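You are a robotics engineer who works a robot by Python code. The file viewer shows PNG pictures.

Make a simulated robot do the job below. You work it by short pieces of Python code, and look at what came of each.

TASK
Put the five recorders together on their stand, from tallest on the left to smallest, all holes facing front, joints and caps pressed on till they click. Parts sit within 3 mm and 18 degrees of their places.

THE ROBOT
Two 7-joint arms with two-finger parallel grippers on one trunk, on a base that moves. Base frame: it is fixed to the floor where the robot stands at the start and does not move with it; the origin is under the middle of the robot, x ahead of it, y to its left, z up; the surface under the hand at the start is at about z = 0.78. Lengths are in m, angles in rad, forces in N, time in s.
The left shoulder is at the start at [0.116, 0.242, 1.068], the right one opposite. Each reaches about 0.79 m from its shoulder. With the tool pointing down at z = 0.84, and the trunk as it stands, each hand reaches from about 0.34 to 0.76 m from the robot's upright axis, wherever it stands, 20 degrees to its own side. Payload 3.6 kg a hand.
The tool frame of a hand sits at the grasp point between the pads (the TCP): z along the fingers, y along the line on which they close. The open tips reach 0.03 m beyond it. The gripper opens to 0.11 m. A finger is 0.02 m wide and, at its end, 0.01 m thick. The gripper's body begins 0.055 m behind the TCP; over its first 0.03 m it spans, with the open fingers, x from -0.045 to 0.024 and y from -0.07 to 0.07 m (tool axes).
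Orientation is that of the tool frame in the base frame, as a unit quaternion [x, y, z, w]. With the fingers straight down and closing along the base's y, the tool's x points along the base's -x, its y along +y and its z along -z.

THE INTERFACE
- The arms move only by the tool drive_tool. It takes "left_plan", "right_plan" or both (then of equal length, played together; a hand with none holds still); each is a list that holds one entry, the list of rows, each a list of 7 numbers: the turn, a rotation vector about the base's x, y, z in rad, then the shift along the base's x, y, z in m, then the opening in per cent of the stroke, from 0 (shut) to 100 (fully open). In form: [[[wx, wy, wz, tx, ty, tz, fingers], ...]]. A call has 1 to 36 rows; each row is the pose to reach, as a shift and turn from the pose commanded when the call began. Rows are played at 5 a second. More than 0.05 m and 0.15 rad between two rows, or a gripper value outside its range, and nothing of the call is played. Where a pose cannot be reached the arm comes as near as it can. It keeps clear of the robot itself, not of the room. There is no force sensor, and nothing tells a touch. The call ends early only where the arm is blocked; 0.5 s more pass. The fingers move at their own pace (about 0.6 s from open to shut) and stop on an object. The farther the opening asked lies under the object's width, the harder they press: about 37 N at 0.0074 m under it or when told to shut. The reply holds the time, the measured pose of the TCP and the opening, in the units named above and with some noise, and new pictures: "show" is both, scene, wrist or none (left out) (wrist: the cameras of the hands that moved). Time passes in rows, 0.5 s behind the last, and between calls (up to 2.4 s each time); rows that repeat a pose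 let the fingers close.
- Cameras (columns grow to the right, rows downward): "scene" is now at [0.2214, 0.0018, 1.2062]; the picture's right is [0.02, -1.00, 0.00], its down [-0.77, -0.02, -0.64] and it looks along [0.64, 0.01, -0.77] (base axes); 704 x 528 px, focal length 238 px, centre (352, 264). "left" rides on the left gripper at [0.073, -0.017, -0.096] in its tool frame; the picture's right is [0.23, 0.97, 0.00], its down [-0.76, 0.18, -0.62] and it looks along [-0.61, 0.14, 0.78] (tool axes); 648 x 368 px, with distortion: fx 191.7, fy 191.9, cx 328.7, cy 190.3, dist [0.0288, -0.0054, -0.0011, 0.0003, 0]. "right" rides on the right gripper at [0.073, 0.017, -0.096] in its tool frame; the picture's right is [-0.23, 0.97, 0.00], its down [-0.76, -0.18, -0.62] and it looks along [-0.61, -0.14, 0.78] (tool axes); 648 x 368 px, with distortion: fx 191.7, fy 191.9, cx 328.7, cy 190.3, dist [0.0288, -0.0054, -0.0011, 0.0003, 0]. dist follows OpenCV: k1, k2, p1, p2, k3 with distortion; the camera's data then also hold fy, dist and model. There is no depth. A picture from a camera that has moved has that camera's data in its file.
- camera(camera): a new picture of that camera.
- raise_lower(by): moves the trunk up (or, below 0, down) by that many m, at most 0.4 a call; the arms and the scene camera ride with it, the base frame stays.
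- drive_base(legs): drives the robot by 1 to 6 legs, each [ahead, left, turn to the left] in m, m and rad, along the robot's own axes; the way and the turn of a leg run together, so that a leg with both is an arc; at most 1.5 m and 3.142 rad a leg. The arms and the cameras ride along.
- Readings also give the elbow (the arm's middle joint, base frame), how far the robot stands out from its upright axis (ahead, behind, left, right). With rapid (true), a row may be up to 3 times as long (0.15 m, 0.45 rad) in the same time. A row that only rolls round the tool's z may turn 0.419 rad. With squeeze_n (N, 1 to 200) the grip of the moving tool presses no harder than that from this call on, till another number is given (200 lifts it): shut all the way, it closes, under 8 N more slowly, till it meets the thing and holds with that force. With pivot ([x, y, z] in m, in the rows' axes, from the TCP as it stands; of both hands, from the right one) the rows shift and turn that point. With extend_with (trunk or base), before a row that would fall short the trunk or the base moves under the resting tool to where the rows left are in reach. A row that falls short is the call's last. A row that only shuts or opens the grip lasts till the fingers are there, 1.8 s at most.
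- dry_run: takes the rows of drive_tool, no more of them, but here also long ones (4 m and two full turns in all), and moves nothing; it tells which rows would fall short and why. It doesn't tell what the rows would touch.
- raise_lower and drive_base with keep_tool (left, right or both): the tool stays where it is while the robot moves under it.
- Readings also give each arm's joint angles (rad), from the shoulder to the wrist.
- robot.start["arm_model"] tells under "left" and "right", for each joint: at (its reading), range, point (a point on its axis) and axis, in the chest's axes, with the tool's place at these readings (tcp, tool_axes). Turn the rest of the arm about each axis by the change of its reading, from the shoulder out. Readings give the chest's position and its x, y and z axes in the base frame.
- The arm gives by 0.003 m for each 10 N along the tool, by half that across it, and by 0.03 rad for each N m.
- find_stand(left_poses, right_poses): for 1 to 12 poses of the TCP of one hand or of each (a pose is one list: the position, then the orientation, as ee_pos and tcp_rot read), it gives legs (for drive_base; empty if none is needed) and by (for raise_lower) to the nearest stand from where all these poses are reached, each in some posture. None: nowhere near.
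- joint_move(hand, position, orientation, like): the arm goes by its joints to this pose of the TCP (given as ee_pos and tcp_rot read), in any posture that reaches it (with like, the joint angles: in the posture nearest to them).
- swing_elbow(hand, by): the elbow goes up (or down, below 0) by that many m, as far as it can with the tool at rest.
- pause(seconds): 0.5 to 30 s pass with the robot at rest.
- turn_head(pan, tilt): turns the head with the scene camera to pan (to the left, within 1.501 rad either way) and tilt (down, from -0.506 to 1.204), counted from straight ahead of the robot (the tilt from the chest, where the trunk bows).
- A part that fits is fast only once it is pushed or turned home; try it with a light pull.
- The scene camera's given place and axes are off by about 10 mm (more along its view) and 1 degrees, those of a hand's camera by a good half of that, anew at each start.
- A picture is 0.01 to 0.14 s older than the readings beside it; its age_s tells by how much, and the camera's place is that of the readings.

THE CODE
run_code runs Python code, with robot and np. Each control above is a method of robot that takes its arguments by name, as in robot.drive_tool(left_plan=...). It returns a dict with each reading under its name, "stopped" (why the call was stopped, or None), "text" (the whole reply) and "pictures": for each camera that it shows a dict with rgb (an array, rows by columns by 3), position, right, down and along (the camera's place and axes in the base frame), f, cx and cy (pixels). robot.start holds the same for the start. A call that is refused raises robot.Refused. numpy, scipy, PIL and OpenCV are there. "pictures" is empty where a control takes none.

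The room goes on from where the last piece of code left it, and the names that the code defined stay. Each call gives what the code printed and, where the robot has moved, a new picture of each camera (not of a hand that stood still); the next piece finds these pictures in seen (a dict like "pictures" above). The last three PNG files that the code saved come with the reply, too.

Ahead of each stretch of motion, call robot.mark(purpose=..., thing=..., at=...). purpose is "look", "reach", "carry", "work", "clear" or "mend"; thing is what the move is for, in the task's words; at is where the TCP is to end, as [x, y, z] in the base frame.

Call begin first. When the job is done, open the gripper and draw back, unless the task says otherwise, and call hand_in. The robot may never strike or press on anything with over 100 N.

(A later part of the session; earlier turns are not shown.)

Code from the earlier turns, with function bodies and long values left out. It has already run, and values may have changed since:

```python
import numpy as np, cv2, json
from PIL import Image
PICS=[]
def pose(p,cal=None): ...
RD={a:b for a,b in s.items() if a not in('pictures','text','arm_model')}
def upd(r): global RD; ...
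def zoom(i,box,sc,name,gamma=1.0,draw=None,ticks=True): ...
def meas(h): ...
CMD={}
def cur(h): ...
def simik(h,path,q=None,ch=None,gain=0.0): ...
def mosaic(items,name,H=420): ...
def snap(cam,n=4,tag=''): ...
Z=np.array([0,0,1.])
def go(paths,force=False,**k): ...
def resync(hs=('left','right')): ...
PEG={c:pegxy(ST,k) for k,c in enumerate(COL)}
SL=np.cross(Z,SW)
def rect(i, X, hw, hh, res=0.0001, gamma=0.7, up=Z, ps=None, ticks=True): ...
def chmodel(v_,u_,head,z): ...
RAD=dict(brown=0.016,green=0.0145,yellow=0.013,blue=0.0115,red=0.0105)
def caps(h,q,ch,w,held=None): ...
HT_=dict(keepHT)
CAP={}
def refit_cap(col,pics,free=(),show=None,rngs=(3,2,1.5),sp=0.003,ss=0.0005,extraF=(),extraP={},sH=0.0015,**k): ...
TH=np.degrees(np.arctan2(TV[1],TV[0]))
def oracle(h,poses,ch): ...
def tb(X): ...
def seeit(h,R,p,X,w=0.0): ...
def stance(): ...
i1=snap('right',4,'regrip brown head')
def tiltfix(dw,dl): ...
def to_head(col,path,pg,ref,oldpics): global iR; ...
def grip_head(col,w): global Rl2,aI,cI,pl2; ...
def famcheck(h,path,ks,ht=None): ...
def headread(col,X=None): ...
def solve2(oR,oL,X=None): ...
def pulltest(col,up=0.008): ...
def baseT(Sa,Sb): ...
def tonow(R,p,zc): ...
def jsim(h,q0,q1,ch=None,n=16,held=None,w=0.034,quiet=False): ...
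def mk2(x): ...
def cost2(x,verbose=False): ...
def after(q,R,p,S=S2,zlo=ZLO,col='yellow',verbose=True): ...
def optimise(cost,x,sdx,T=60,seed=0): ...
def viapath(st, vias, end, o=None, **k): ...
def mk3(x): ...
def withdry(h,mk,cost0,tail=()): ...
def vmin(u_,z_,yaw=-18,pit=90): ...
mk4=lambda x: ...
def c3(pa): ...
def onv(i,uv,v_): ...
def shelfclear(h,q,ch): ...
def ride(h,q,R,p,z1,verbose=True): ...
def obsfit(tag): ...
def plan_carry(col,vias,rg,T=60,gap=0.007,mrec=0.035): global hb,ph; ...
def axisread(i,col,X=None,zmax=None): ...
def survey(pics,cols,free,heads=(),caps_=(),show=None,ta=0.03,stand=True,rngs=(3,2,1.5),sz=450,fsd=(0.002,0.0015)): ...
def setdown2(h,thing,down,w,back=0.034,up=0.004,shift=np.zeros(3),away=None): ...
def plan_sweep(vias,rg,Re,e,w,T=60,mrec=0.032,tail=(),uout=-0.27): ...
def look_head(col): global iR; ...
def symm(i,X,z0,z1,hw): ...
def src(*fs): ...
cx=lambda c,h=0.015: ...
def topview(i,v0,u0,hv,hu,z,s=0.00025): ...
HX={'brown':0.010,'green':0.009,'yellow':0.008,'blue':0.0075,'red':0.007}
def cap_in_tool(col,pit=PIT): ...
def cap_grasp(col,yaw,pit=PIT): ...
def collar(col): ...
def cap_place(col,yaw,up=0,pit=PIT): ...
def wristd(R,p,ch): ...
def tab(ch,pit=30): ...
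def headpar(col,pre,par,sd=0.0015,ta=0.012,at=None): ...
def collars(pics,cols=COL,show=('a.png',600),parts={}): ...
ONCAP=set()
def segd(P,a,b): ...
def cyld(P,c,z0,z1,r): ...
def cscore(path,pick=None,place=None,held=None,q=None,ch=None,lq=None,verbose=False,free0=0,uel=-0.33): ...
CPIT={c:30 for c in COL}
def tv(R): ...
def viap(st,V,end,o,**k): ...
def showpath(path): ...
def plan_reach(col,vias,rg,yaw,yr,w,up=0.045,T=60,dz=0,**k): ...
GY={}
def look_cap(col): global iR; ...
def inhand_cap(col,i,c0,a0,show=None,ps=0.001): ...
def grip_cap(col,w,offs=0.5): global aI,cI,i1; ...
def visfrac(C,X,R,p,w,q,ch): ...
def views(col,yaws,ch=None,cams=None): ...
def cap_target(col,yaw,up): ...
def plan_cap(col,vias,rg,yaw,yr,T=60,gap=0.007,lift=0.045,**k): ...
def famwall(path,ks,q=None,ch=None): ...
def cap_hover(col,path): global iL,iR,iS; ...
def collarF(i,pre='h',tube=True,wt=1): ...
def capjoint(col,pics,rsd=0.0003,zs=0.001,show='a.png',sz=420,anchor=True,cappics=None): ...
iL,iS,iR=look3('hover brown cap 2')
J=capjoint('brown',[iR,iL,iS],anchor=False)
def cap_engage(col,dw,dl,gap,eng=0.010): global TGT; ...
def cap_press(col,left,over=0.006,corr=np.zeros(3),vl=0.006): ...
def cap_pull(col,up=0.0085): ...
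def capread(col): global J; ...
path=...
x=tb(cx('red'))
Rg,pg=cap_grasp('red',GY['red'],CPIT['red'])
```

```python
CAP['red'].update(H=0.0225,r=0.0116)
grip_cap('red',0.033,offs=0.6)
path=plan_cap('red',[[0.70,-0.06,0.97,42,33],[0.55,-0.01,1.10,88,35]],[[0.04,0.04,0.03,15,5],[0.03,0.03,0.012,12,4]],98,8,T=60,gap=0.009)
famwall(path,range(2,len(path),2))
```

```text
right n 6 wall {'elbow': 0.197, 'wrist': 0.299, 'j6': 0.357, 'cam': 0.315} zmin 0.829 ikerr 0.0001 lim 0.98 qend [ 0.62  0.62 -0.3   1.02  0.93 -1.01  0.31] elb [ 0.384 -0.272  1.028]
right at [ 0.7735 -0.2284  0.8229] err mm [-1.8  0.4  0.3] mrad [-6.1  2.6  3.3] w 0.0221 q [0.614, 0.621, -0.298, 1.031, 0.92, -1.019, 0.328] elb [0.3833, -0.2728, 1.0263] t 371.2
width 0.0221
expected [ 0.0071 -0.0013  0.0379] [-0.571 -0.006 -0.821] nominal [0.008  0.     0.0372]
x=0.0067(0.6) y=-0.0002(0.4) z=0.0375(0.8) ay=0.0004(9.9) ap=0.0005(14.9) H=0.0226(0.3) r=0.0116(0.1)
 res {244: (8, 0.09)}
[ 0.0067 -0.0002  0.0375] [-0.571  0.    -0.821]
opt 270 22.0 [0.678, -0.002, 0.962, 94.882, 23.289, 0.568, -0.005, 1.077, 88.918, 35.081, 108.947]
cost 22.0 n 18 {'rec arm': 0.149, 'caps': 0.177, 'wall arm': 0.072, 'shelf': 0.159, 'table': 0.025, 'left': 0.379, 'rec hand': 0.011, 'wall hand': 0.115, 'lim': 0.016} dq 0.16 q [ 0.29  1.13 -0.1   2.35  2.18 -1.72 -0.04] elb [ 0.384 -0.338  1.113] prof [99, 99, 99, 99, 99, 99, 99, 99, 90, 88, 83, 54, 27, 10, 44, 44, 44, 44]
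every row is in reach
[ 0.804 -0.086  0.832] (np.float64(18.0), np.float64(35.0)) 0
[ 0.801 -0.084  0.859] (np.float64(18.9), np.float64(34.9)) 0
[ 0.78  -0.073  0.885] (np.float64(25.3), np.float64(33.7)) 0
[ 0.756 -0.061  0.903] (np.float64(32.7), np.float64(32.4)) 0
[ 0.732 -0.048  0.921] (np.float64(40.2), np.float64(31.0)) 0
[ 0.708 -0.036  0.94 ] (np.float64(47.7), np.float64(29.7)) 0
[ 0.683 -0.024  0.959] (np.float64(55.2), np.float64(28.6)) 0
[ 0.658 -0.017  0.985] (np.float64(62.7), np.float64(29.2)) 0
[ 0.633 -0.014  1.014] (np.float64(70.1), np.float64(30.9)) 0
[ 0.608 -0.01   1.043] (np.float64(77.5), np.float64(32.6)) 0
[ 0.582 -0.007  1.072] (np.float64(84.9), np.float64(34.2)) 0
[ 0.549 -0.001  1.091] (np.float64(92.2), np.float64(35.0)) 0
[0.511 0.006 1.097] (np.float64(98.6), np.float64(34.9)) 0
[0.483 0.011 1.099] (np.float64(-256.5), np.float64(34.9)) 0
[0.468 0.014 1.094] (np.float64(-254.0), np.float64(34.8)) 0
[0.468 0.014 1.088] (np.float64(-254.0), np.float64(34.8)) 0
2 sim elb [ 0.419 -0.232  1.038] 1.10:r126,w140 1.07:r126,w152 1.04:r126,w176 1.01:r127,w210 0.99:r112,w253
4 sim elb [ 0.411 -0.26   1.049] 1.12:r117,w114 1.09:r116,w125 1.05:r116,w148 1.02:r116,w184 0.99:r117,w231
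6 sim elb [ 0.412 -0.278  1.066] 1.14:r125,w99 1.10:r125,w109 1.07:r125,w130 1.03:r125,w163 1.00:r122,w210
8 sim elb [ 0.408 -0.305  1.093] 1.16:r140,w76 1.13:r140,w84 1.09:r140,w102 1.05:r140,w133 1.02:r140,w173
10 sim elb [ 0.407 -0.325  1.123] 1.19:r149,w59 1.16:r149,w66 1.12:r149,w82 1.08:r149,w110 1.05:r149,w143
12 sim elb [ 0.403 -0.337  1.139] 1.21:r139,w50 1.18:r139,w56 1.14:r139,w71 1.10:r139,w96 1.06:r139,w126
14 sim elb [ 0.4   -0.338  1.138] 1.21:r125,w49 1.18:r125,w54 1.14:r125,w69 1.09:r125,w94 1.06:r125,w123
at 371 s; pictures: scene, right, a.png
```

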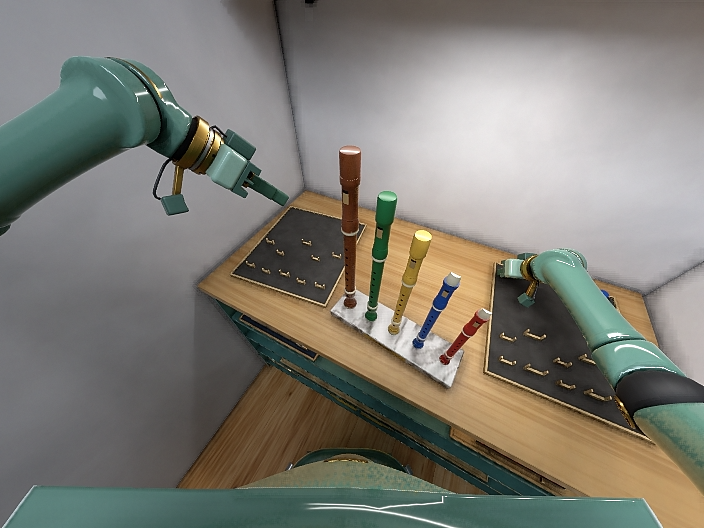

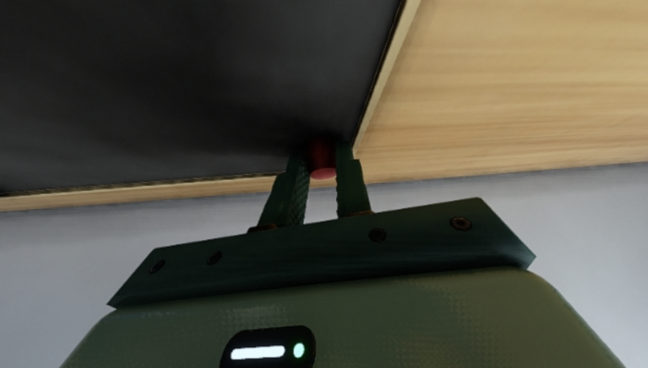

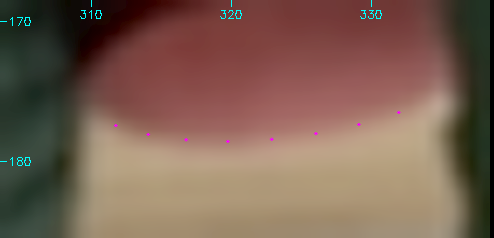

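```python
cap_hover('red',path)
mosaic([zoom(i1,(295,115,350,190),6,None,0.5),zoom(iR,(295,115,350,190),6,None,0.7)],'c.png')
capread('red')
```

```text
right n 16 wall {'elbow': 0.069, 'wrist': 0.299, 'j6': 0.28, 'cam': 0.309} zmin 0.838 ikerr 0.0001 lim 0.16 qend [ 0.42  1.19 -0.12  2.35  2.29 -1.74  0.03] elb [ 0.33  -0.405  1.134]
right at [ 0.4618 -0.0716  1.0877] err mm [-1.  -1.4 -0.2] mrad [-0.7 -2.4 -2. ] w 0.0215 q [0.417, 1.201, -0.133, 2.367, 2.278, -1.712, 0.019] elb [0.3277, -0.407, 1.1373] t 374.8
[245, 246, 247]
cap-tip w,l,z [ 0.61 -3.26  4.93] | rt,near [-0.13  3.32] tilt cap [-0.2 -6.3] head [-6.3  2.2]
 collar-peg [-1.45 -0.18 -0.07] inhand [ 0.0106 -0.0001  0.0388] r {'hrc': np.float64(10.88), 'hrb': np.float64(8.85), 'hrt': np.float64(9.31), 'cr': np.float64(11.56), 'cH': np.float64(22.34)}
 pert {247: [0.3, 1.4, -0.2, 0.3, 0.4, -0.6], 245: [-0.4, -1.1, -0.1, -0.3, 1.9, 1.1], 246: [-2.9, -0.2, -1.5, -0.2, -1.4, 0.8]}
247 rt.SW 0.975 rt.SL 0.223 D 0.130
   z  -34.5  centre   0.22  half   9.20   g  54  44
   z  -25.8  centre  -0.00  half   9.32   g  55  52
   z   -4.6  centre   0.07  half  11.06   g  62  59
   z   -2.9  centre   0.15  half  11.09   g  64  58
   z   -1.7  centre  -1.15  half   9.84   g  66  52
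   z    2.3  centre  -0.78  half   9.69   g  57  91
   z    4.0  centre  -0.68  half   9.44   g  34  97
   z    5.7  centre  -0.18  half   8.74   g  29  92
   z   27.9  centre  -0.23  half  11.97   g  40  25
   z   29.9  centre   0.25  half  11.50   g  13  21
   z   31.9  centre   0.37  half  11.47   g  18  20
   z   33.9  centre   1.52  half  12.42   g  19  16
245 rt.SW -0.910 rt.SL -0.415 D 0.458
   z  -34.5  centre  -0.15  half   8.77   g  21  27
   z  -25.8  centre  -1.43  half   7.50   g  28  27
   z   -4.6  centre  -0.10  half  10.69   g  47  61
   z   -2.9  centre  -0.10  half  10.74   g  46  64
   z   -1.7  centre  -0.10  half  10.79   g  44  67
   z    2.3  centre   0.75  half   9.91   g  32  21
   z    4.0  centre  -0.78  half   8.44   g  29   6
   z    5.7  centre  -0.53  half   8.44   g  31   7
   z   27.9  centre   0.97  half  11.28   g  54  68
   z   29.9  centre   0.97  half  11.28   g  57  74
   z   31.9  centre   0.97  half  11.33   g  59  80
   z   33.9  centre   0.97  half  11.38   g  58  84
at 375 s; pictures: scene, right, c.png, a.png, b.png
```

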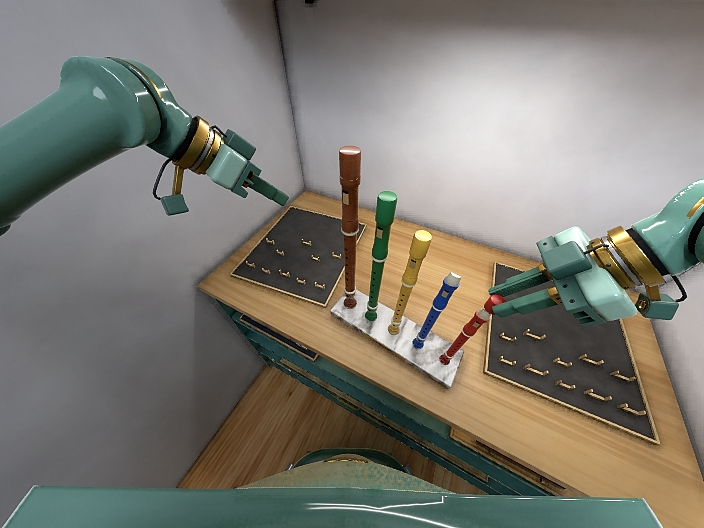

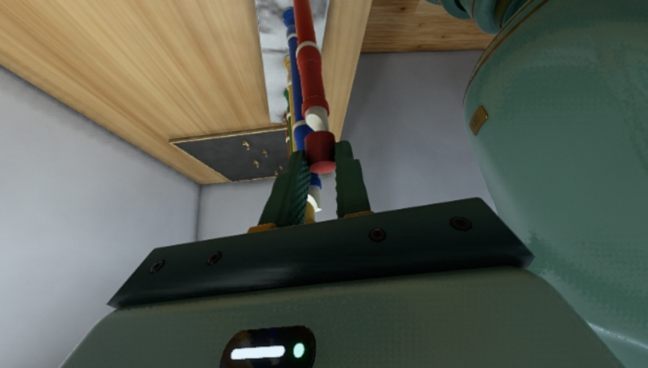

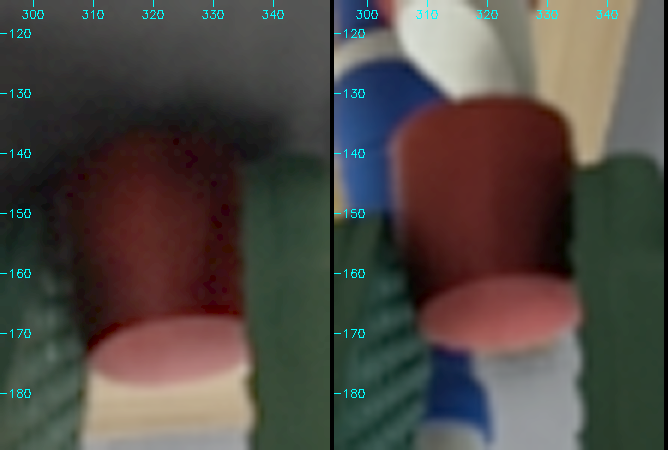

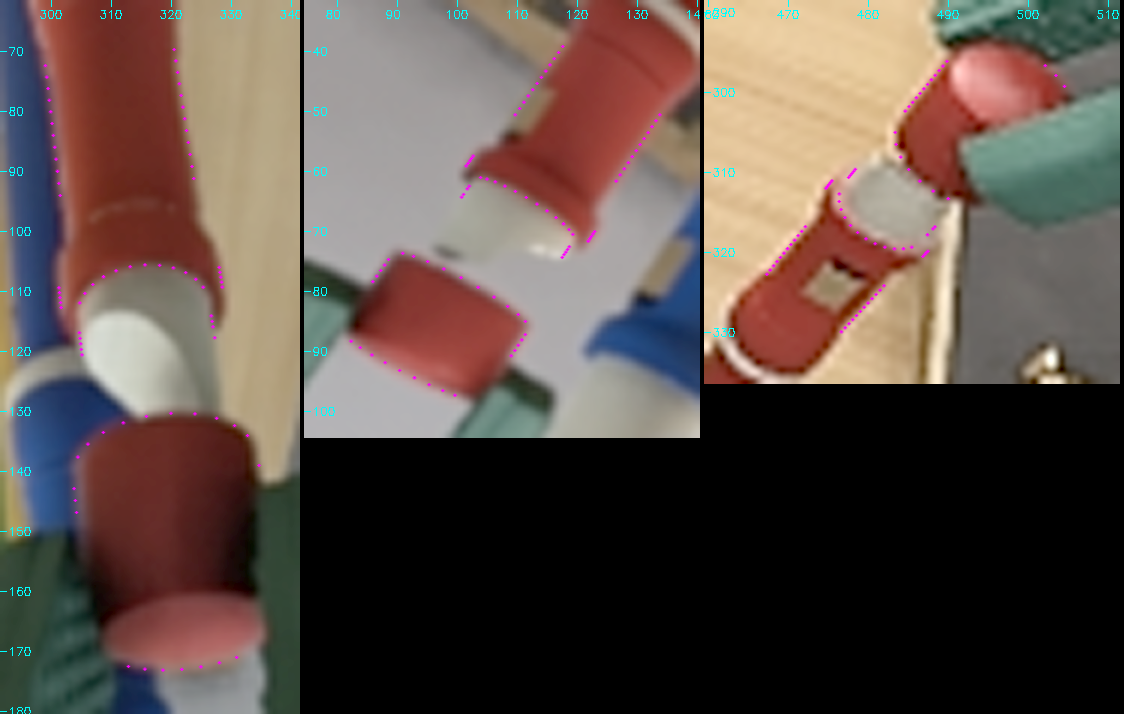

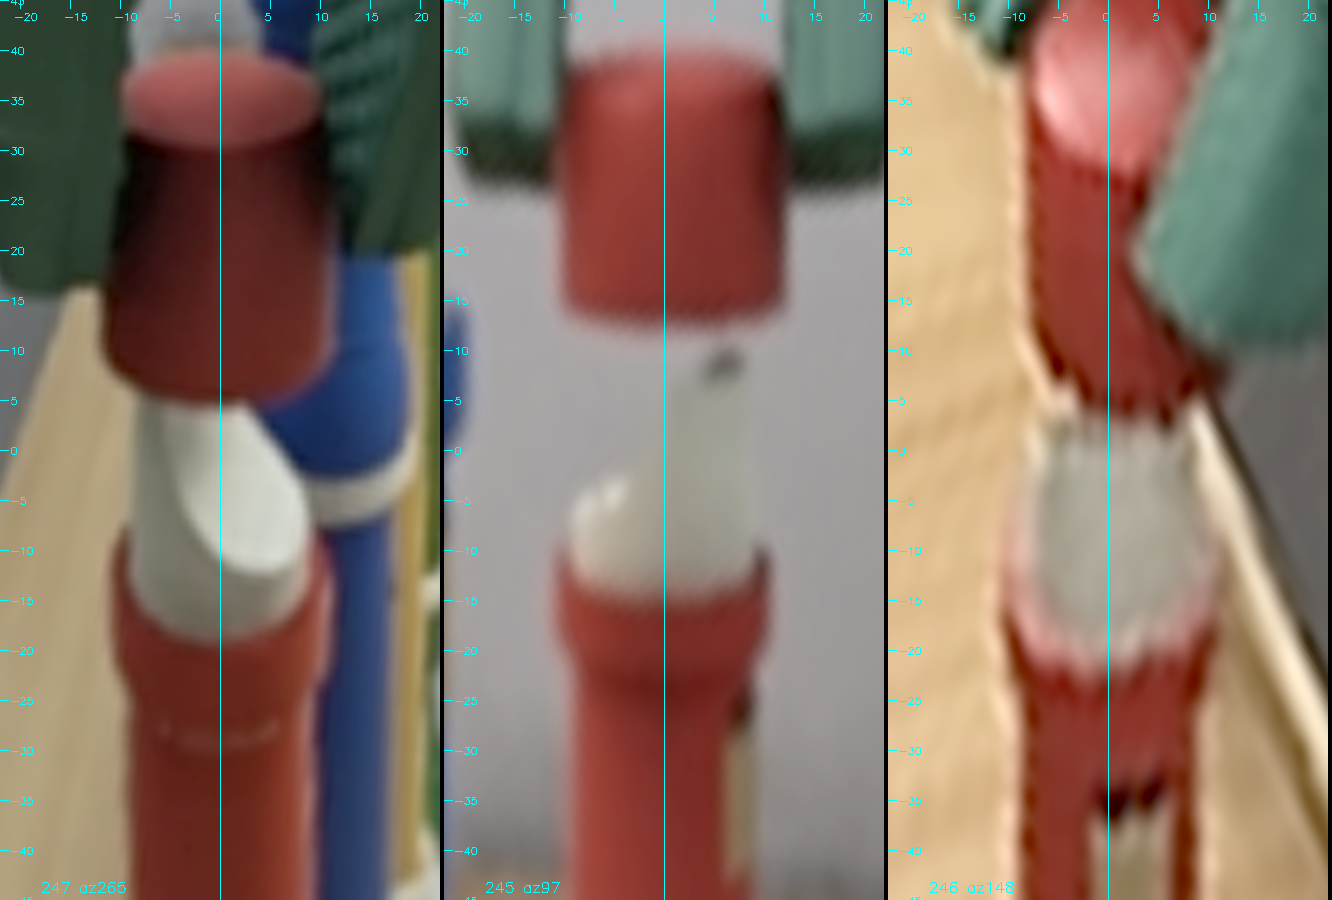

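```python
j,k=cap_engage('red',0.0006,-0.0031,0.0049,eng=0.007)
s_=snap('scene',4,'engage'); PICS[s_]['fix']=pose(PICS[iS])
mosaic([rect(i,J['C']+Z*0.0115,0.022,0.04,0.0001) for i in(k,j,s_)],'b.png')
```

```text
right n 7 wall {'elbow': 0.068, 'wrist': 0.329, 'j6': 0.286, 'cam': 0.335} zmin 1.064 ikerr 0.0000 lim 0.16 qend [ 0.4   1.18 -0.15  2.35  2.24 -1.71  0.  ] elb [ 0.329 -0.404  1.129]
right at [ 0.4623 -0.0672  1.0772] err mm [-0.9 -0.1  1.2] mrad [ 0.  -3.1 -2.5] w 0.0215 q [0.4, 1.162, -0.14, 2.367, 2.241, -1.728, 0.028] elb [0.3328, -0.4035, 1.1267] t 376.5
at 377 s; pictures: scene, right, b.png
```

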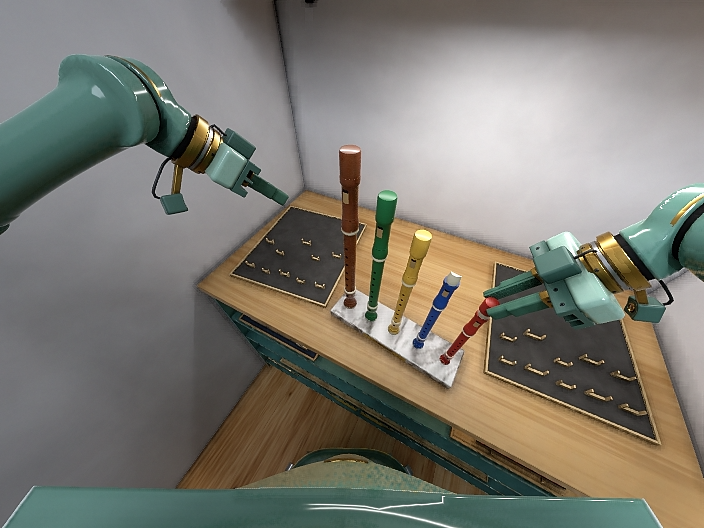

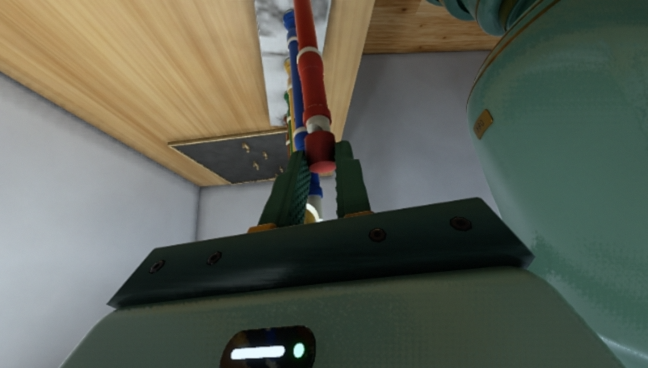

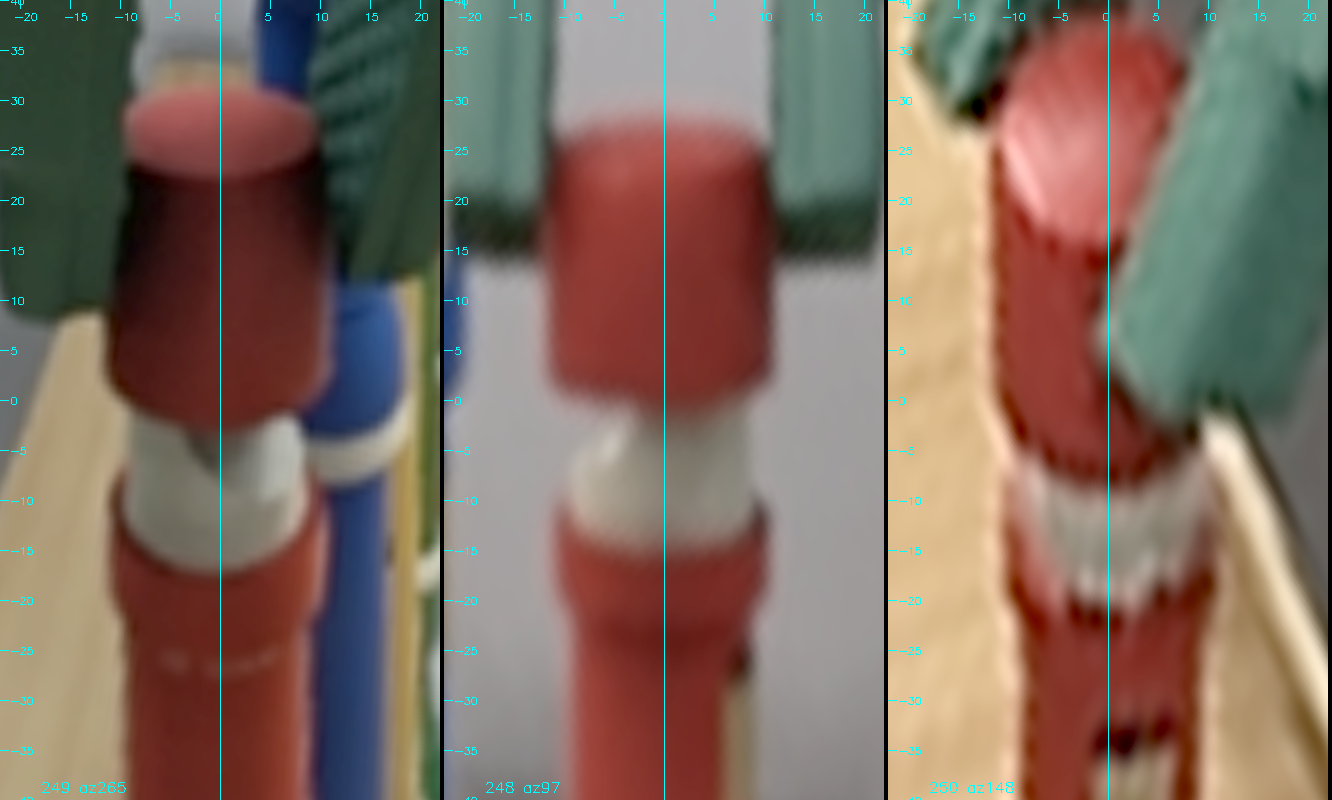

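```python
j,k=cap_press('red',0.0138,over=0.0075,corr=-SL*0.0003); Image.open('b.png').save('a.png')
e=meas('right')[1][2]-CMD['right'][1][2]; print('give',e)
cap_pull('red',max(e,0.003)+0.0035)
```

```text
right n 6 wall {'elbow': 0.071, 'wrist': 0.331, 'j6': 0.289, 'cam': 0.337} zmin 1.046 ikerr 0.0001 lim 0.16 qend [ 0.32  1.13 -0.12  2.35  2.18 -1.72 -0.02] elb [ 0.322 -0.401  1.111]
right at [ 0.4619 -0.0681  1.0618] err mm [-1.2 -0.8  7.1] mrad [10.8 -5.4 -4.1] w 0.0215 q [0.311, 1.145, -0.103, 2.363, 2.187, -1.696, -0.028] elb [0.3223, -0.4069, 1.1156] t 378.0
give 0.00713553259641575
right at [ 0.4635 -0.0682  1.0658] err mm [ 0.4 -0.8  0.5] mrad [ 0.3 -3.1 -2.9] w 0.0215 q [0.354, 1.157, -0.131, 2.361, 2.204, -1.707, -0.005] elb [0.3262, -0.4023, 1.1191] t 378.9
ring rise (np.float64(4.1), 1.0) collar rise (np.float64(3.9), 1.0) top rise (np.float64(3.8), 0.99)
at 379 s; pictures: scene, right, a.png, b.png
```

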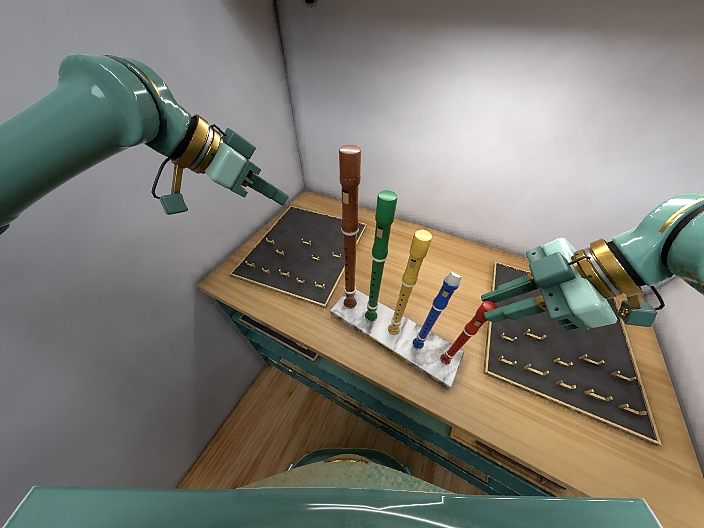

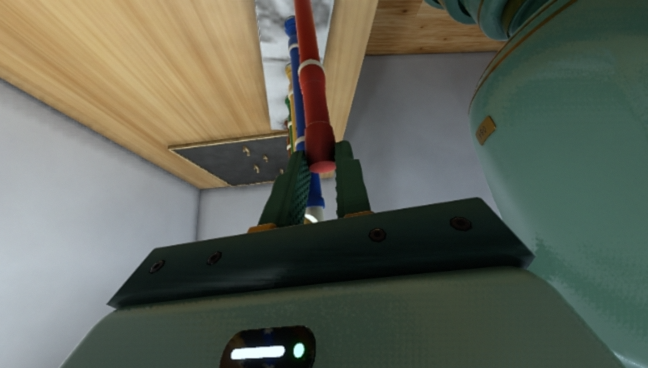

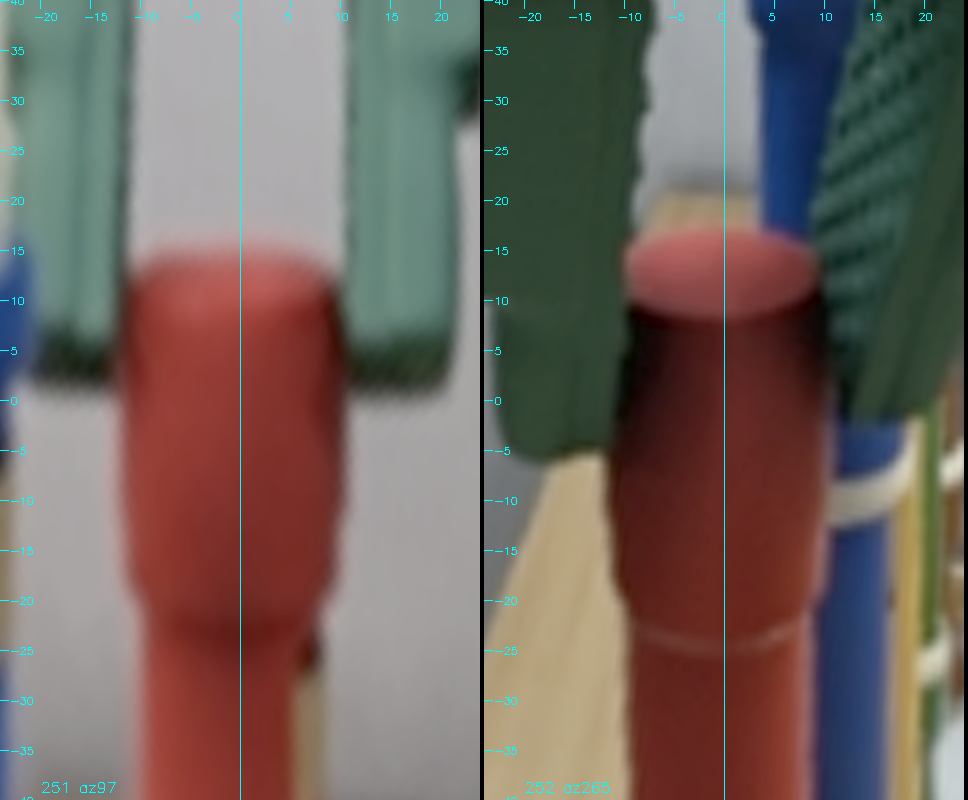

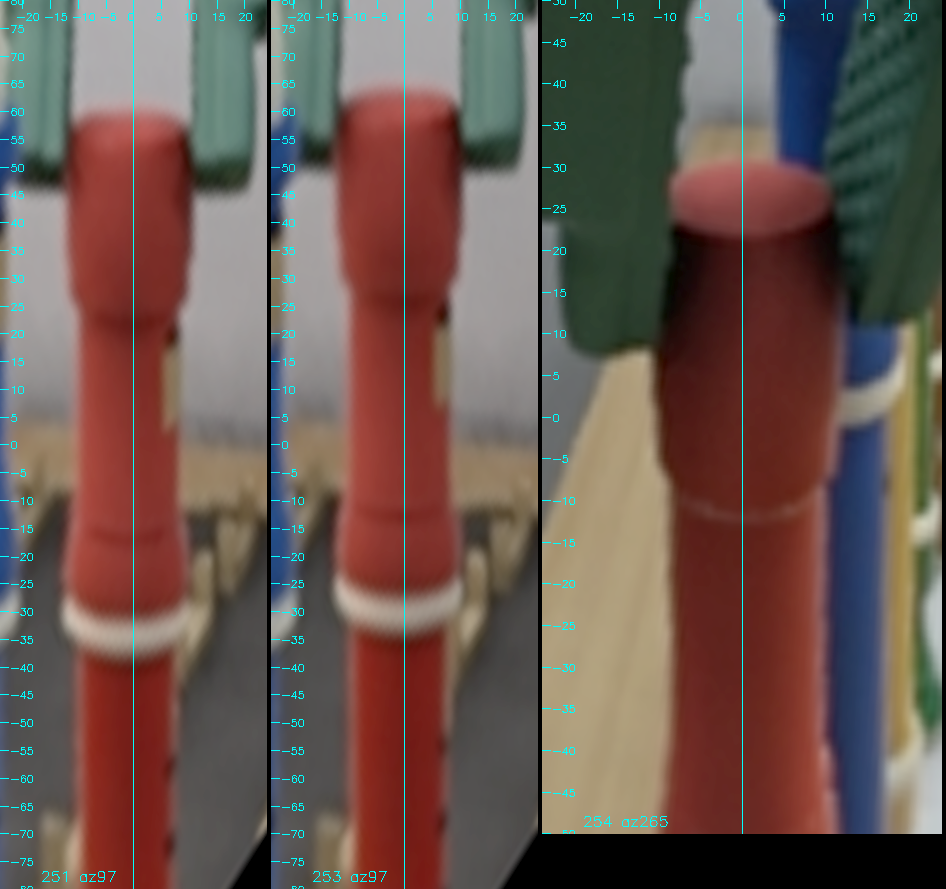

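```python
setdown2('right','red cap',0.0045,0.035,0.026,0.012,-SL*0.0004)
ONCAP.add('red'); HT_['red']=collar('red')[2]+0.0225-PEG['red'][2]; RAD['red']=0.012
refit_cap('blue',[211,212,195],rngs=(3,2,1.5),sp=0.002,ss=0.0004,sH=0.001); print(tb(cx('blue')))
S=stance(); R0,p0=CMD['left']
for z in(1.19,1.17,1.15,1.13):
    ch=chmodel(S[0],S[1],TH+S[2],z)
    print(z,'pick',[round(float(wristd(*cap_grasp('blue',-20,pit),ch)),3) for pit in(30,35,40,45)],'place',['%.3f%s'%(wristd(*cap_place('blue',y,0,38),ch),'*' if oracle('right',[cap_place('blue',y,0,38),cap_place('blue',y,0.05,38)],ch) else '') for y in(60,70,80,90,100)],[seeit('left',R0,p0+Z*(z-S[3]),collar('blue')+Z*h) for h in(0.045,0.06)])
```

```text
right n 6 wall {'elbow': 0.059, 'wrist': 0.316, 'j6': 0.276, 'cam': 0.322} zmin 1.052 ikerr 0.0000 lim 0.16 qend [ 0.39  1.24 -0.08  2.34  2.34 -1.72 -0.01] elb [ 0.325 -0.414  1.145]
right at [ 0.4653 -0.083   1.0956] err mm [ 0.8 -0.4  1.4] mrad [ 4.1 -3.9 -2.8] w 0.0346 q [0.353, 1.243, -0.04, 2.351, 2.334, -1.712, -0.021] elb [0.3233, -0.4162, 1.1467] t 380.9
x=0.7788(0.6) y=-0.4812(0.3) z=0.7881(0.3) H=0.0261(0.2) r=0.0124(0.1)
 res {211: (42, 0.37), 212: (46, 0.19), 195: (46, 0.21)}
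[ 0.853 -0.333  0.803]
1.19 pick [0.599, 0.588, 0.578, 0.57] place ['0.215', '0.230', '0.249*', '0.270*', '0.292*'] ['[99, 154] 0.8mm', '[93, 164] 0.8mm']
1.17 pick [0.587, 0.575, 0.564, 0.556] place ['0.213', '0.227', '0.246*', '0.266*', '0.288*'] ['[90, 168] 0.8mm', '[84, 178] 0.8mm']
1.15 pick [0.575, 0.562, 0.551, 0.542] place ['0.213', '0.227', '0.245*', '0.265*', '0.286*'] ['[81, 182] 0.8mm', '[74, 193] 0.8mm']
1.13 pick [0.564, 0.551, 0.539, 0.53] place ['0.216', '0.229', '0.246*', '0.265*', '0.286*'] ['[72, 197] 0.8mm', '[64, 209] 0.7mm']
at 381 s; pictures: scene, right
```

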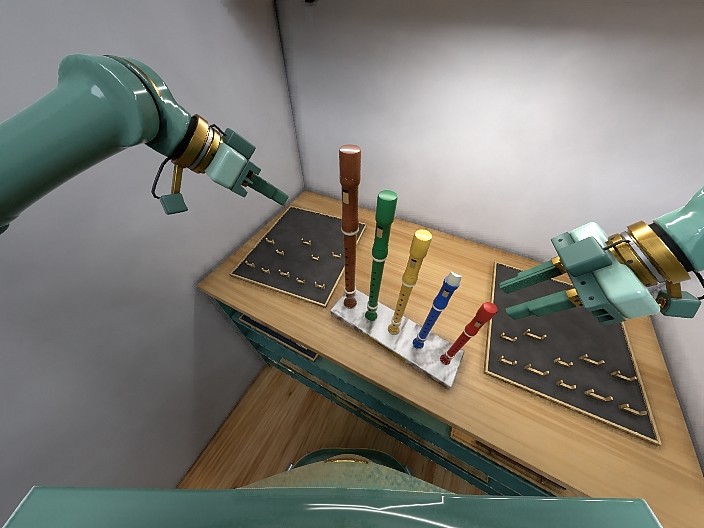

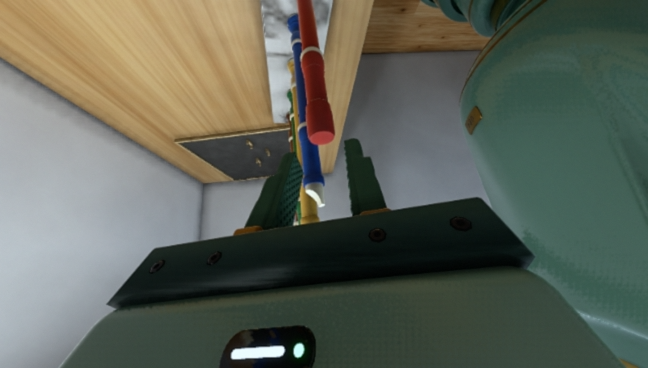

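```python
CPIT['blue']=40; HX['blue']=0.009; DZ=S[3]-1.14; print(DZ,tb(cur('right')[1]),tv(cur('right')[0]))
path=plan_reach('blue',[[0.53,-0.035,1.095,92,35],[0.70,-0.19,1.02,35,37]],[[0.02,0.015,0.006,8,2],[0.04,0.04,0.02,12,4]],-8,8,0.038,up=0.04,dz=DZ,T=50,free0=2)
famwall(path,range(1,len(path),2))
qe=simik('right',path)[-1][0]; q2,ch2=ride('right',qe,path[-1][0],path[-1][1],1.14)
ql,_=ride('left',np.array(RD['left_joint angles']),*CMD['left'],1.14)
cscore([(path[-1][0],path[-1][1]-Z*(DZ+x),35) for x in(0,0.02,0.04)],pick='blue',q=q2,ch=ch2,lq=ql,verbose=True)
print('left clear',min(cyld(np.linspace(a,b,6),PEG['brown'],0.78,1.225,0.017).min()-r for a,b,r in caps('left',ql,ch2,0).values()))
```

```text
0.09830000000000005 [0.472 0.002 1.094] (np.float64(-254.0), np.float64(34.8))
opt 215 19.4 [0.533, -0.01, 1.086, 128.63, 35.094, 0.745, -0.103, 0.998, 49.849, 23.451, 1.464]
cost 19.4 n 17 {'rec arm': 0.191, 'caps': 0.185, 'wall arm': 0.057, 'shelf': 0.16, 'table': 0.142, 'left': 0.393, 'rec hand': 0.024, 'wall hand': 0.06, 'lim': 0.02} dq 0.12 q [ 0.62  0.98 -0.02  0.93  1.18 -1.13  0.23] elb [ 0.427 -0.294  1.099] prof [23, 27, 53, 85, 99, 99, 99, 99, 99, 99, 99, 99, 99, 99, 99, 99, 99]
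every row is in reach
[ 0.481 -0.001  1.093] (np.float64(-254.9), np.float64(34.9)) 32
[ 0.507 -0.011  1.091] (np.float64(-257.5), np.float64(35.0)) 32
[ 0.543 -0.027  1.084] (np.float64(97.0), np.float64(35.0)) 32
[ 0.574 -0.046  1.071] (np.float64(89.4), np.float64(34.7)) 32
[ 0.604 -0.065  1.058] (np.float64(81.7), np.float64(34.4)) 33
[ 0.634 -0.084  1.045] (np.float64(74.0), np.float64(34.1)) 33
[ 0.665 -0.103  1.032] (np.float64(66.3), np.float64(33.8)) 34
[ 0.695 -0.122  1.019] (np.float64(58.5), np.float64(33.4)) 34
[ 0.725 -0.141  1.007] (np.float64(50.8), np.float64(33.2)) 34
[ 0.747 -0.166  0.997] (np.float64(43.1), np.float64(33.6)) 35
[ 0.764 -0.195  0.99 ] (np.float64(35.4), np.float64(34.7)) 35
[ 0.779 -0.225  0.984] (np.float64(27.8), np.float64(35.8)) 35
[ 0.795 -0.255  0.977] (np.float64(20.1), np.float64(37.0)) 35
[ 0.81  -0.284  0.971] (np.float64(12.5), np.float64(38.2)) 35
[ 0.824 -0.311  0.965] (np.float64(5.7), np.float64(39.2)) 35
[ 0.833 -0.327  0.961] (np.float64(1.5), np.float64(39.8)) 35
[ 0.836 -0.333  0.96 ] (np.float64(0.0), np.float64(40.0)) 35
1 sim elb [ 0.393 -0.35   1.144] 1.21:r142,w40 1.19:r142,w44 1.14:r142,w58 1.10:r142,w81 1.06:r142,w110
3 sim elb [ 0.384 -0.354  1.138] 1.21:r170,w35 1.19:r170,w39 1.14:r170,w54 1.09:r170,w79 1.06:r170,w109
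5 sim elb [ 0.38  -0.351  1.125] 1.21:r202,w36 1.17:r202,w40 1.13:r202,w57 1.08:r202,w84 1.04:r202,w119
7 sim elb [ 0.389 -0.338  1.111] 1.18:r238,w46 1.15:r238,w52 1.11:r238,w70 1.07:r236,w100 1.04:r209,w140
9 sim elb [ 0.399 -0.323  1.1  ] 1.17:r246,w58 1.14:r246,w66 1.10:r245,w85 1.06:r224,w116 1.03:r194,w159
11 sim elb [ 0.397 -0.322  1.097] 1.16:r262,w57 1.13:r256,w66 1.10:r244,w85 1.06:r224,w117 1.04:r194,w159
13 sim elb [ 0.407 -0.312  1.095] 1.15:r257,w67 1.13:r251,w77 1.09:r238,w96 1.07:r218,w125 1.05:r190,w163
15 sim elb [ 0.424 -0.297  1.098] 1.15:r248,w84 1.12:r241,w93 1.10:r228,w111 1.08:r209,w136 1.06:r185,w167
ride [ 0.49  1.05  0.07  1.08  1.25 -1.13  0.3 ] ([0.425, -0.308, 0.998], np.float64(0.0)) shelf 0.313
ride [ 1.53  0.91 -1.08  2.05  1.97 -1.43  0.67] ([0.115, 0.638, 1.101], np.float64(0.0)) shelf 0.358
cost 11.4 n 3 {'rec arm': 0.181, 'caps': 0.06, 'wall arm': 0.09, 'shelf': 0.313, 'table': 0.003, 'left': 0.641, 'rec hand': 0.299, 'wall hand': 0.06, 'lim': 0.096} dq 0.05 q [ 0.5   0.99  0.05  0.99  1.21 -1.03  0.21] elb [ 0.427 -0.296  0.983] prof [99, 99, 99]
left clear 0.09486492743783888
at 381 s; pictures: scene
```

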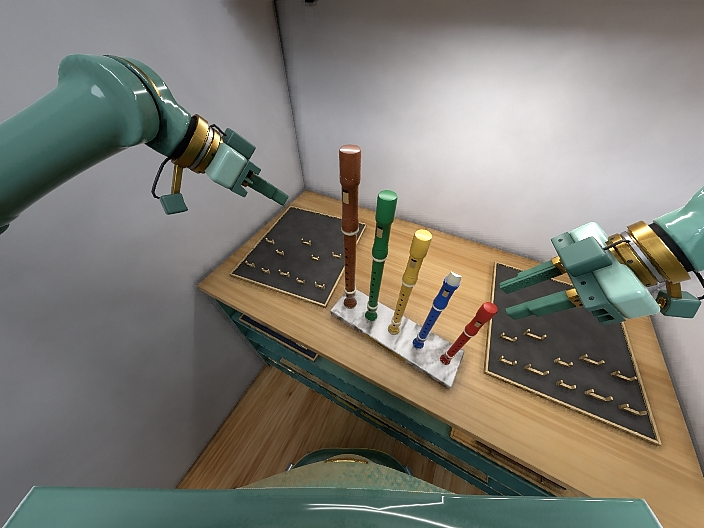

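```python
Rg,pg=cap_grasp('blue',GY['blue'],CPIT['blue'])
robot.mark(purpose='reach',thing='blue cap',at=[float(a) for a in pg])
go({'right':path})
r=upd(robot.raise_lower(by=-DZ)); print(r['stopped']); resync(); print(stance(),tb(cur('right')[1]),tv(cur('right')[0]),tb(cur('left')[1]),RD['right_joint angles'],tb(np.array(RD['left_elbow'])),tb(np.array(RD['right_elbow'])))
look_cap('blue')
x=tb(cx('blue')); print(x); mosaic([topview(iR,x[0],x[1],0.04,0.05,0.791,0.0002)],'c.png')
Rg,pg=cap_grasp('blue',GY['blue'],CPIT['blue']); print([tb(pg+Rg@np.array([xx,y,0.03])).tolist() for xx in(0.01,-0.01) for y in(-0.03,0.03)])
```

```text
right n 17 wall {'elbow': 0.054, 'wrist': 0.085, 'j6': 0.166, 'cam': 0.105} zmin 0.955 ikerr 0.0002 lim 0.20 qend [ 0.62  0.98 -0.02  0.93  1.18 -1.13  0.23] elb [ 0.367 -0.366  1.099]
right at [ 0.7598 -0.4796  0.9601] err mm [-2.2 -1.5  0.2] mrad [ 4.1  7.9 -0.1] w 0.0377 q [0.611, 0.974, -0.003, 0.922, 1.182, -1.138, 0.222] elb [0.3657, -0.3655, 1.0999] t 384.8
None
(np.float64(0.058), np.float64(0.0839), np.float64(25.9), 1.1433) [ 0.834 -0.334  0.862] (np.float64(0.0), np.float64(39.7)) [0.449 0.426 1.052] [0.476, 1.056, 0.07, 1.084, 1.262, -1.122, 0.302] [0.115 0.642 1.104] [ 0.425 -0.309  1.001]
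off right [-0.6 -0.2  0.8] [ 0.1 -0.1 -0.1]
x=0.7780(0.6) y=-0.4809(0.2) z=0.7877(0.4) H=0.0262(0.3) r=0.0129(0.1)
 res {255: (45, 0.18)}
moved by [-0.8  0.3  0.1  0.5]
[ 0.852 -0.333  0.803]
[[0.846, -0.363, 0.792], [0.846, -0.303, 0.792], [0.862, -0.363, 0.805], [0.862, -0.303, 0.805]]
at 387 s; pictures: scene, right, left, a.png, b.png, c.png
```

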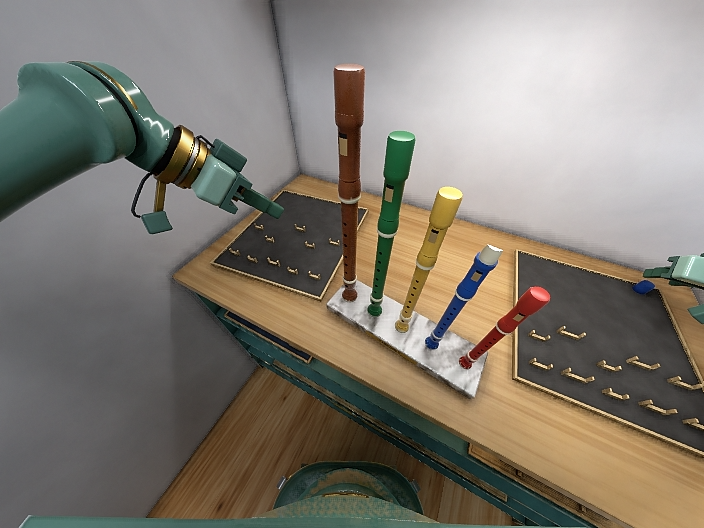

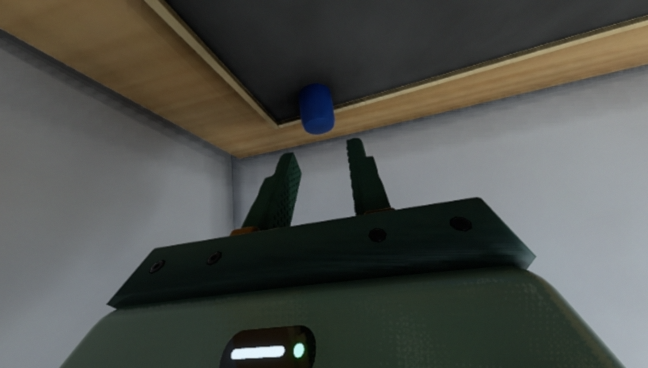

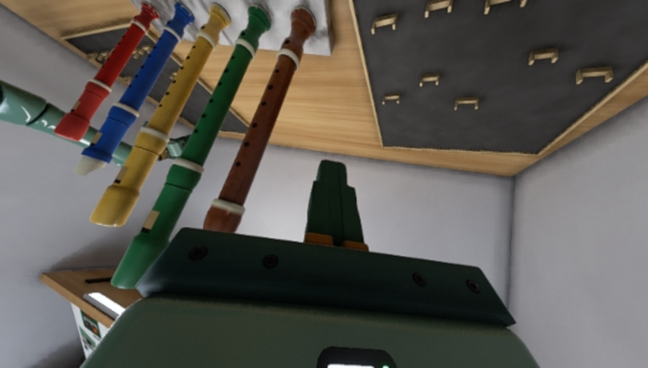

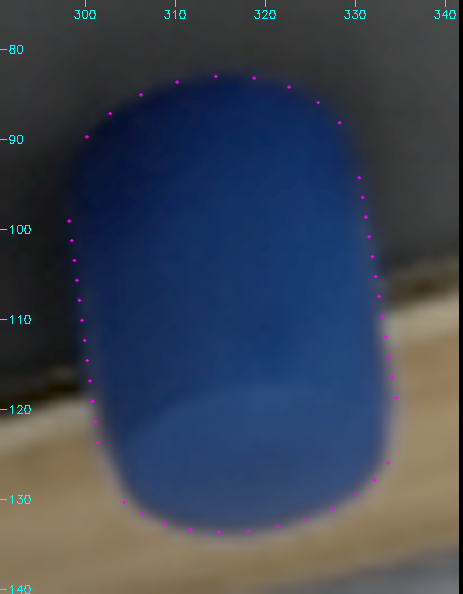

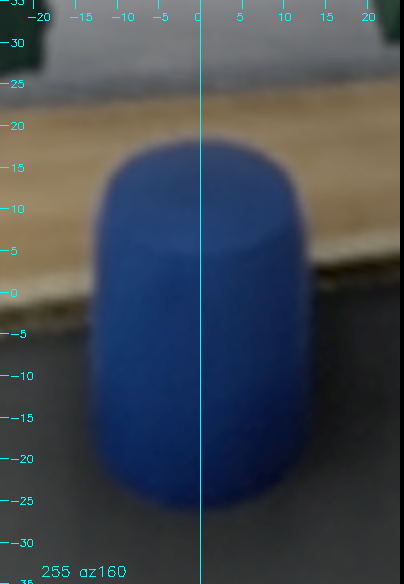

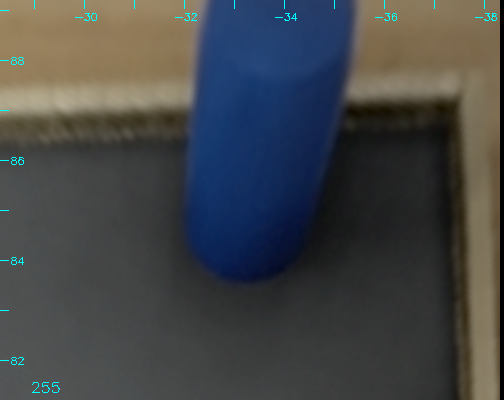

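```python
grip_cap('blue',0.038,offs=0.8)
views('blue',range(80,111,10))
path=plan_cap('blue',[[0.72,-0.14,0.99,42,36],[0.56,0.03,1.135,85,38]],[[0.04,0.04,0.03,15,5],[0.03,0.03,0.012,12,4]],96,8,T=60,gap=0.010)
famwall(path,range(2,len(path),2))
```

```text
right n 7 wall {'elbow': 0.099, 'wrist': 0.084, 'j6': 0.164, 'cam': 0.104} zmin 0.816 ikerr 0.0001 lim 0.96 qend [ 0.49  0.99  0.04  0.99  1.21 -1.01  0.21] elb [ 0.366 -0.369  0.986]
right at [ 0.762  -0.4789  0.8211] err mm [ 0.3 -1.2  0.2] mrad [-1.4 -2.3  2.8] w 0.0252 q [0.482, 0.993, 0.049, 1.002, 1.21, -1.007, 0.213] elb [0.3657, -0.3704, 0.9843] t 388.6
width 0.0252
expected [0.0093 0.0009 0.0359] [-0.645 -0.001 -0.764] nominal [0.0088 0.     0.0369]
x=0.0080(0.6) y=0.0001(0.3) z=0.0353(0.8) ay=0.0048(9.2) ap=-0.0017(14.1) H=0.0263(0.3) r=0.0129(0.1)
 res {256: (11, 0.13)}
[0.008  0.0001 0.0353] [-0.643  0.005 -0.766]
80   | oooxox  | ooooox [ 1.05  0.19 -0.33  1.8   1.2  -1.86  0.38] [ 0.49  -0.028  0.958]
90   | oooxox  | ooooox [ 1.01  0.14 -0.28  1.8   1.2  -1.86  0.21] [ 0.48  -0.02   0.948]
100   | oooxox  | ooooox [ 0.96  0.09 -0.22  1.8   1.2  -1.85  0.  ] [ 0.466 -0.011  0.936]
110   | oooxxx  | ooooxo [ 0.99  0.2  -0.36  1.8   1.2  -1.85  0.04] [ 0.481 -0.038  0.943]
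opt 229 26.5 [0.751, -0.076, 0.982, 42.639, 34.4, 0.571, 0.032, 1.134, 88.372, 40.303, 107.237]
cost 26.5 n 22 {'rec arm': 0.136, 'wall arm': 0.078, 'shelf': 0.131, 'table': 0.013, 'left': 0.292, 'rec hand': 0.012, 'wall hand': 0.06, 'lim': 0.017} dq 0.15 q [ 1.09  1.02 -0.36  2.34  2.48 -1.87  0.45] elb [ 0.493 -0.263  1.053] prof [99, 99, 99, 99, 99, 99, 99, 99, 99, 99, 99, 99, 99, 99, 93, 61, 29, 11, 40, 40, 40, 40]
every row is in reach
[ 0.835 -0.333  0.831] (np.float64(-0.0), np.float64(40.0)) 0
[ 0.834 -0.328  0.858] (np.float64(0.8), np.float64(39.9)) 0
[ 0.823 -0.3    0.882] (np.float64(6.1), np.float64(39.2)) 0
[ 0.811 -0.266  0.899] (np.float64(12.3), np.float64(38.4)) 0
[ 0.798 -0.232  0.916] (np.float64(18.5), np.float64(37.6)) 0
[ 0.786 -0.198  0.933] (np.float64(24.8), np.float64(36.7)) 0
[ 0.774 -0.164  0.95 ] (np.float64(31.0), np.float64(35.9)) 0
[ 0.761 -0.13   0.968] (np.float64(37.2), np.float64(35.1)) 0
[ 0.745 -0.099  0.986] (np.float64(43.7), np.float64(34.7)) 0
[ 0.72  -0.077  1.009] (np.float64(50.5), np.float64(35.4)) 0
[ 0.693 -0.057  1.031] (np.float64(57.3), np.float64(36.3)) 0
[ 0.666 -0.038  1.054] (np.float64(64.1), np.float64(37.2)) 0
[ 0.64  -0.018  1.076] (np.float64(70.9), np.float64(38.1)) 0
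[0.613 0.001 1.099] (np.float64(77.7), np.float64(39.0)) 0
[0.587 0.021 1.121] (np.float64(84.5), np.float64(39.8)) 0
[0.555 0.041 1.135] (np.float64(91.1), np.float64(40.2)) 0
[0.52  0.059 1.14 ] (np.float64(97.0), np.float64(40.2)) 0
[0.493 0.073 1.14 ] (np.float64(-258.4), np.float64(40.1)) 0
[0.478 0.08  1.135] (np.float64(-256.0), np.float64(40.0)) 0
[0.478 0.08  1.128] (np.float64(-256.0), np.float64(40.0)) 0
2 sim elb [ 0.415 -0.321  1.007] 1.07:r195,w62 1.04:r194,w69 1.01:r189,w87 0.97:r179,w117 0.95:r164,w156
4 sim elb [ 0.41  -0.332  1.019] 1.10:r197,w53 1.06:r196,w58 1.02:r192,w76 0.98:r183,w108 0.94:r167,w151
6 sim elb [ 0.42  -0.331  1.033] 1.10:r197,w56 1.08:r195,w61 1.03:r191,w77 0.99:r182,w107 0.95:r166,w150
8 sim elb [ 0.438 -0.32   1.042] 1.10:r192,w67 1.08:r192,w72 1.04:r187,w88 1.00:r176,w116 0.96:r160,w156
10 sim elb [ 0.438 -0.327  1.059] 1.12:r196,w61 1.10:r195,w66 1.06:r189,w81 1.02:r179,w108 0.98:r164,w143
12 sim elb [ 0.449 -0.321  1.072] 1.12:r178,w65 1.10:r178,w71 1.07:r178,w86 1.04:r177,w112 1.01:r162,w144
14 sim elb [ 0.474 -0.299  1.082] 1.13:r172,w82 1.11:r172,w91 1.08:r172,w109 1.05:r166,w135 1.03:r151,w165
16 sim elb [ 0.496 -0.272  1.088] 1.14:r146,w101 1.12:r146,w115 1.09:r146,w136 1.06:r146,w164 1.04:r133,w195
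18 sim elb [ 0.509 -0.252  1.084] 1.14:r123,w116 1.11:r123,w132 1.08:r123,w156 1.06:r123,w186 1.03:r118,w218
at 389 s; pictures: scene, right, a.png
```

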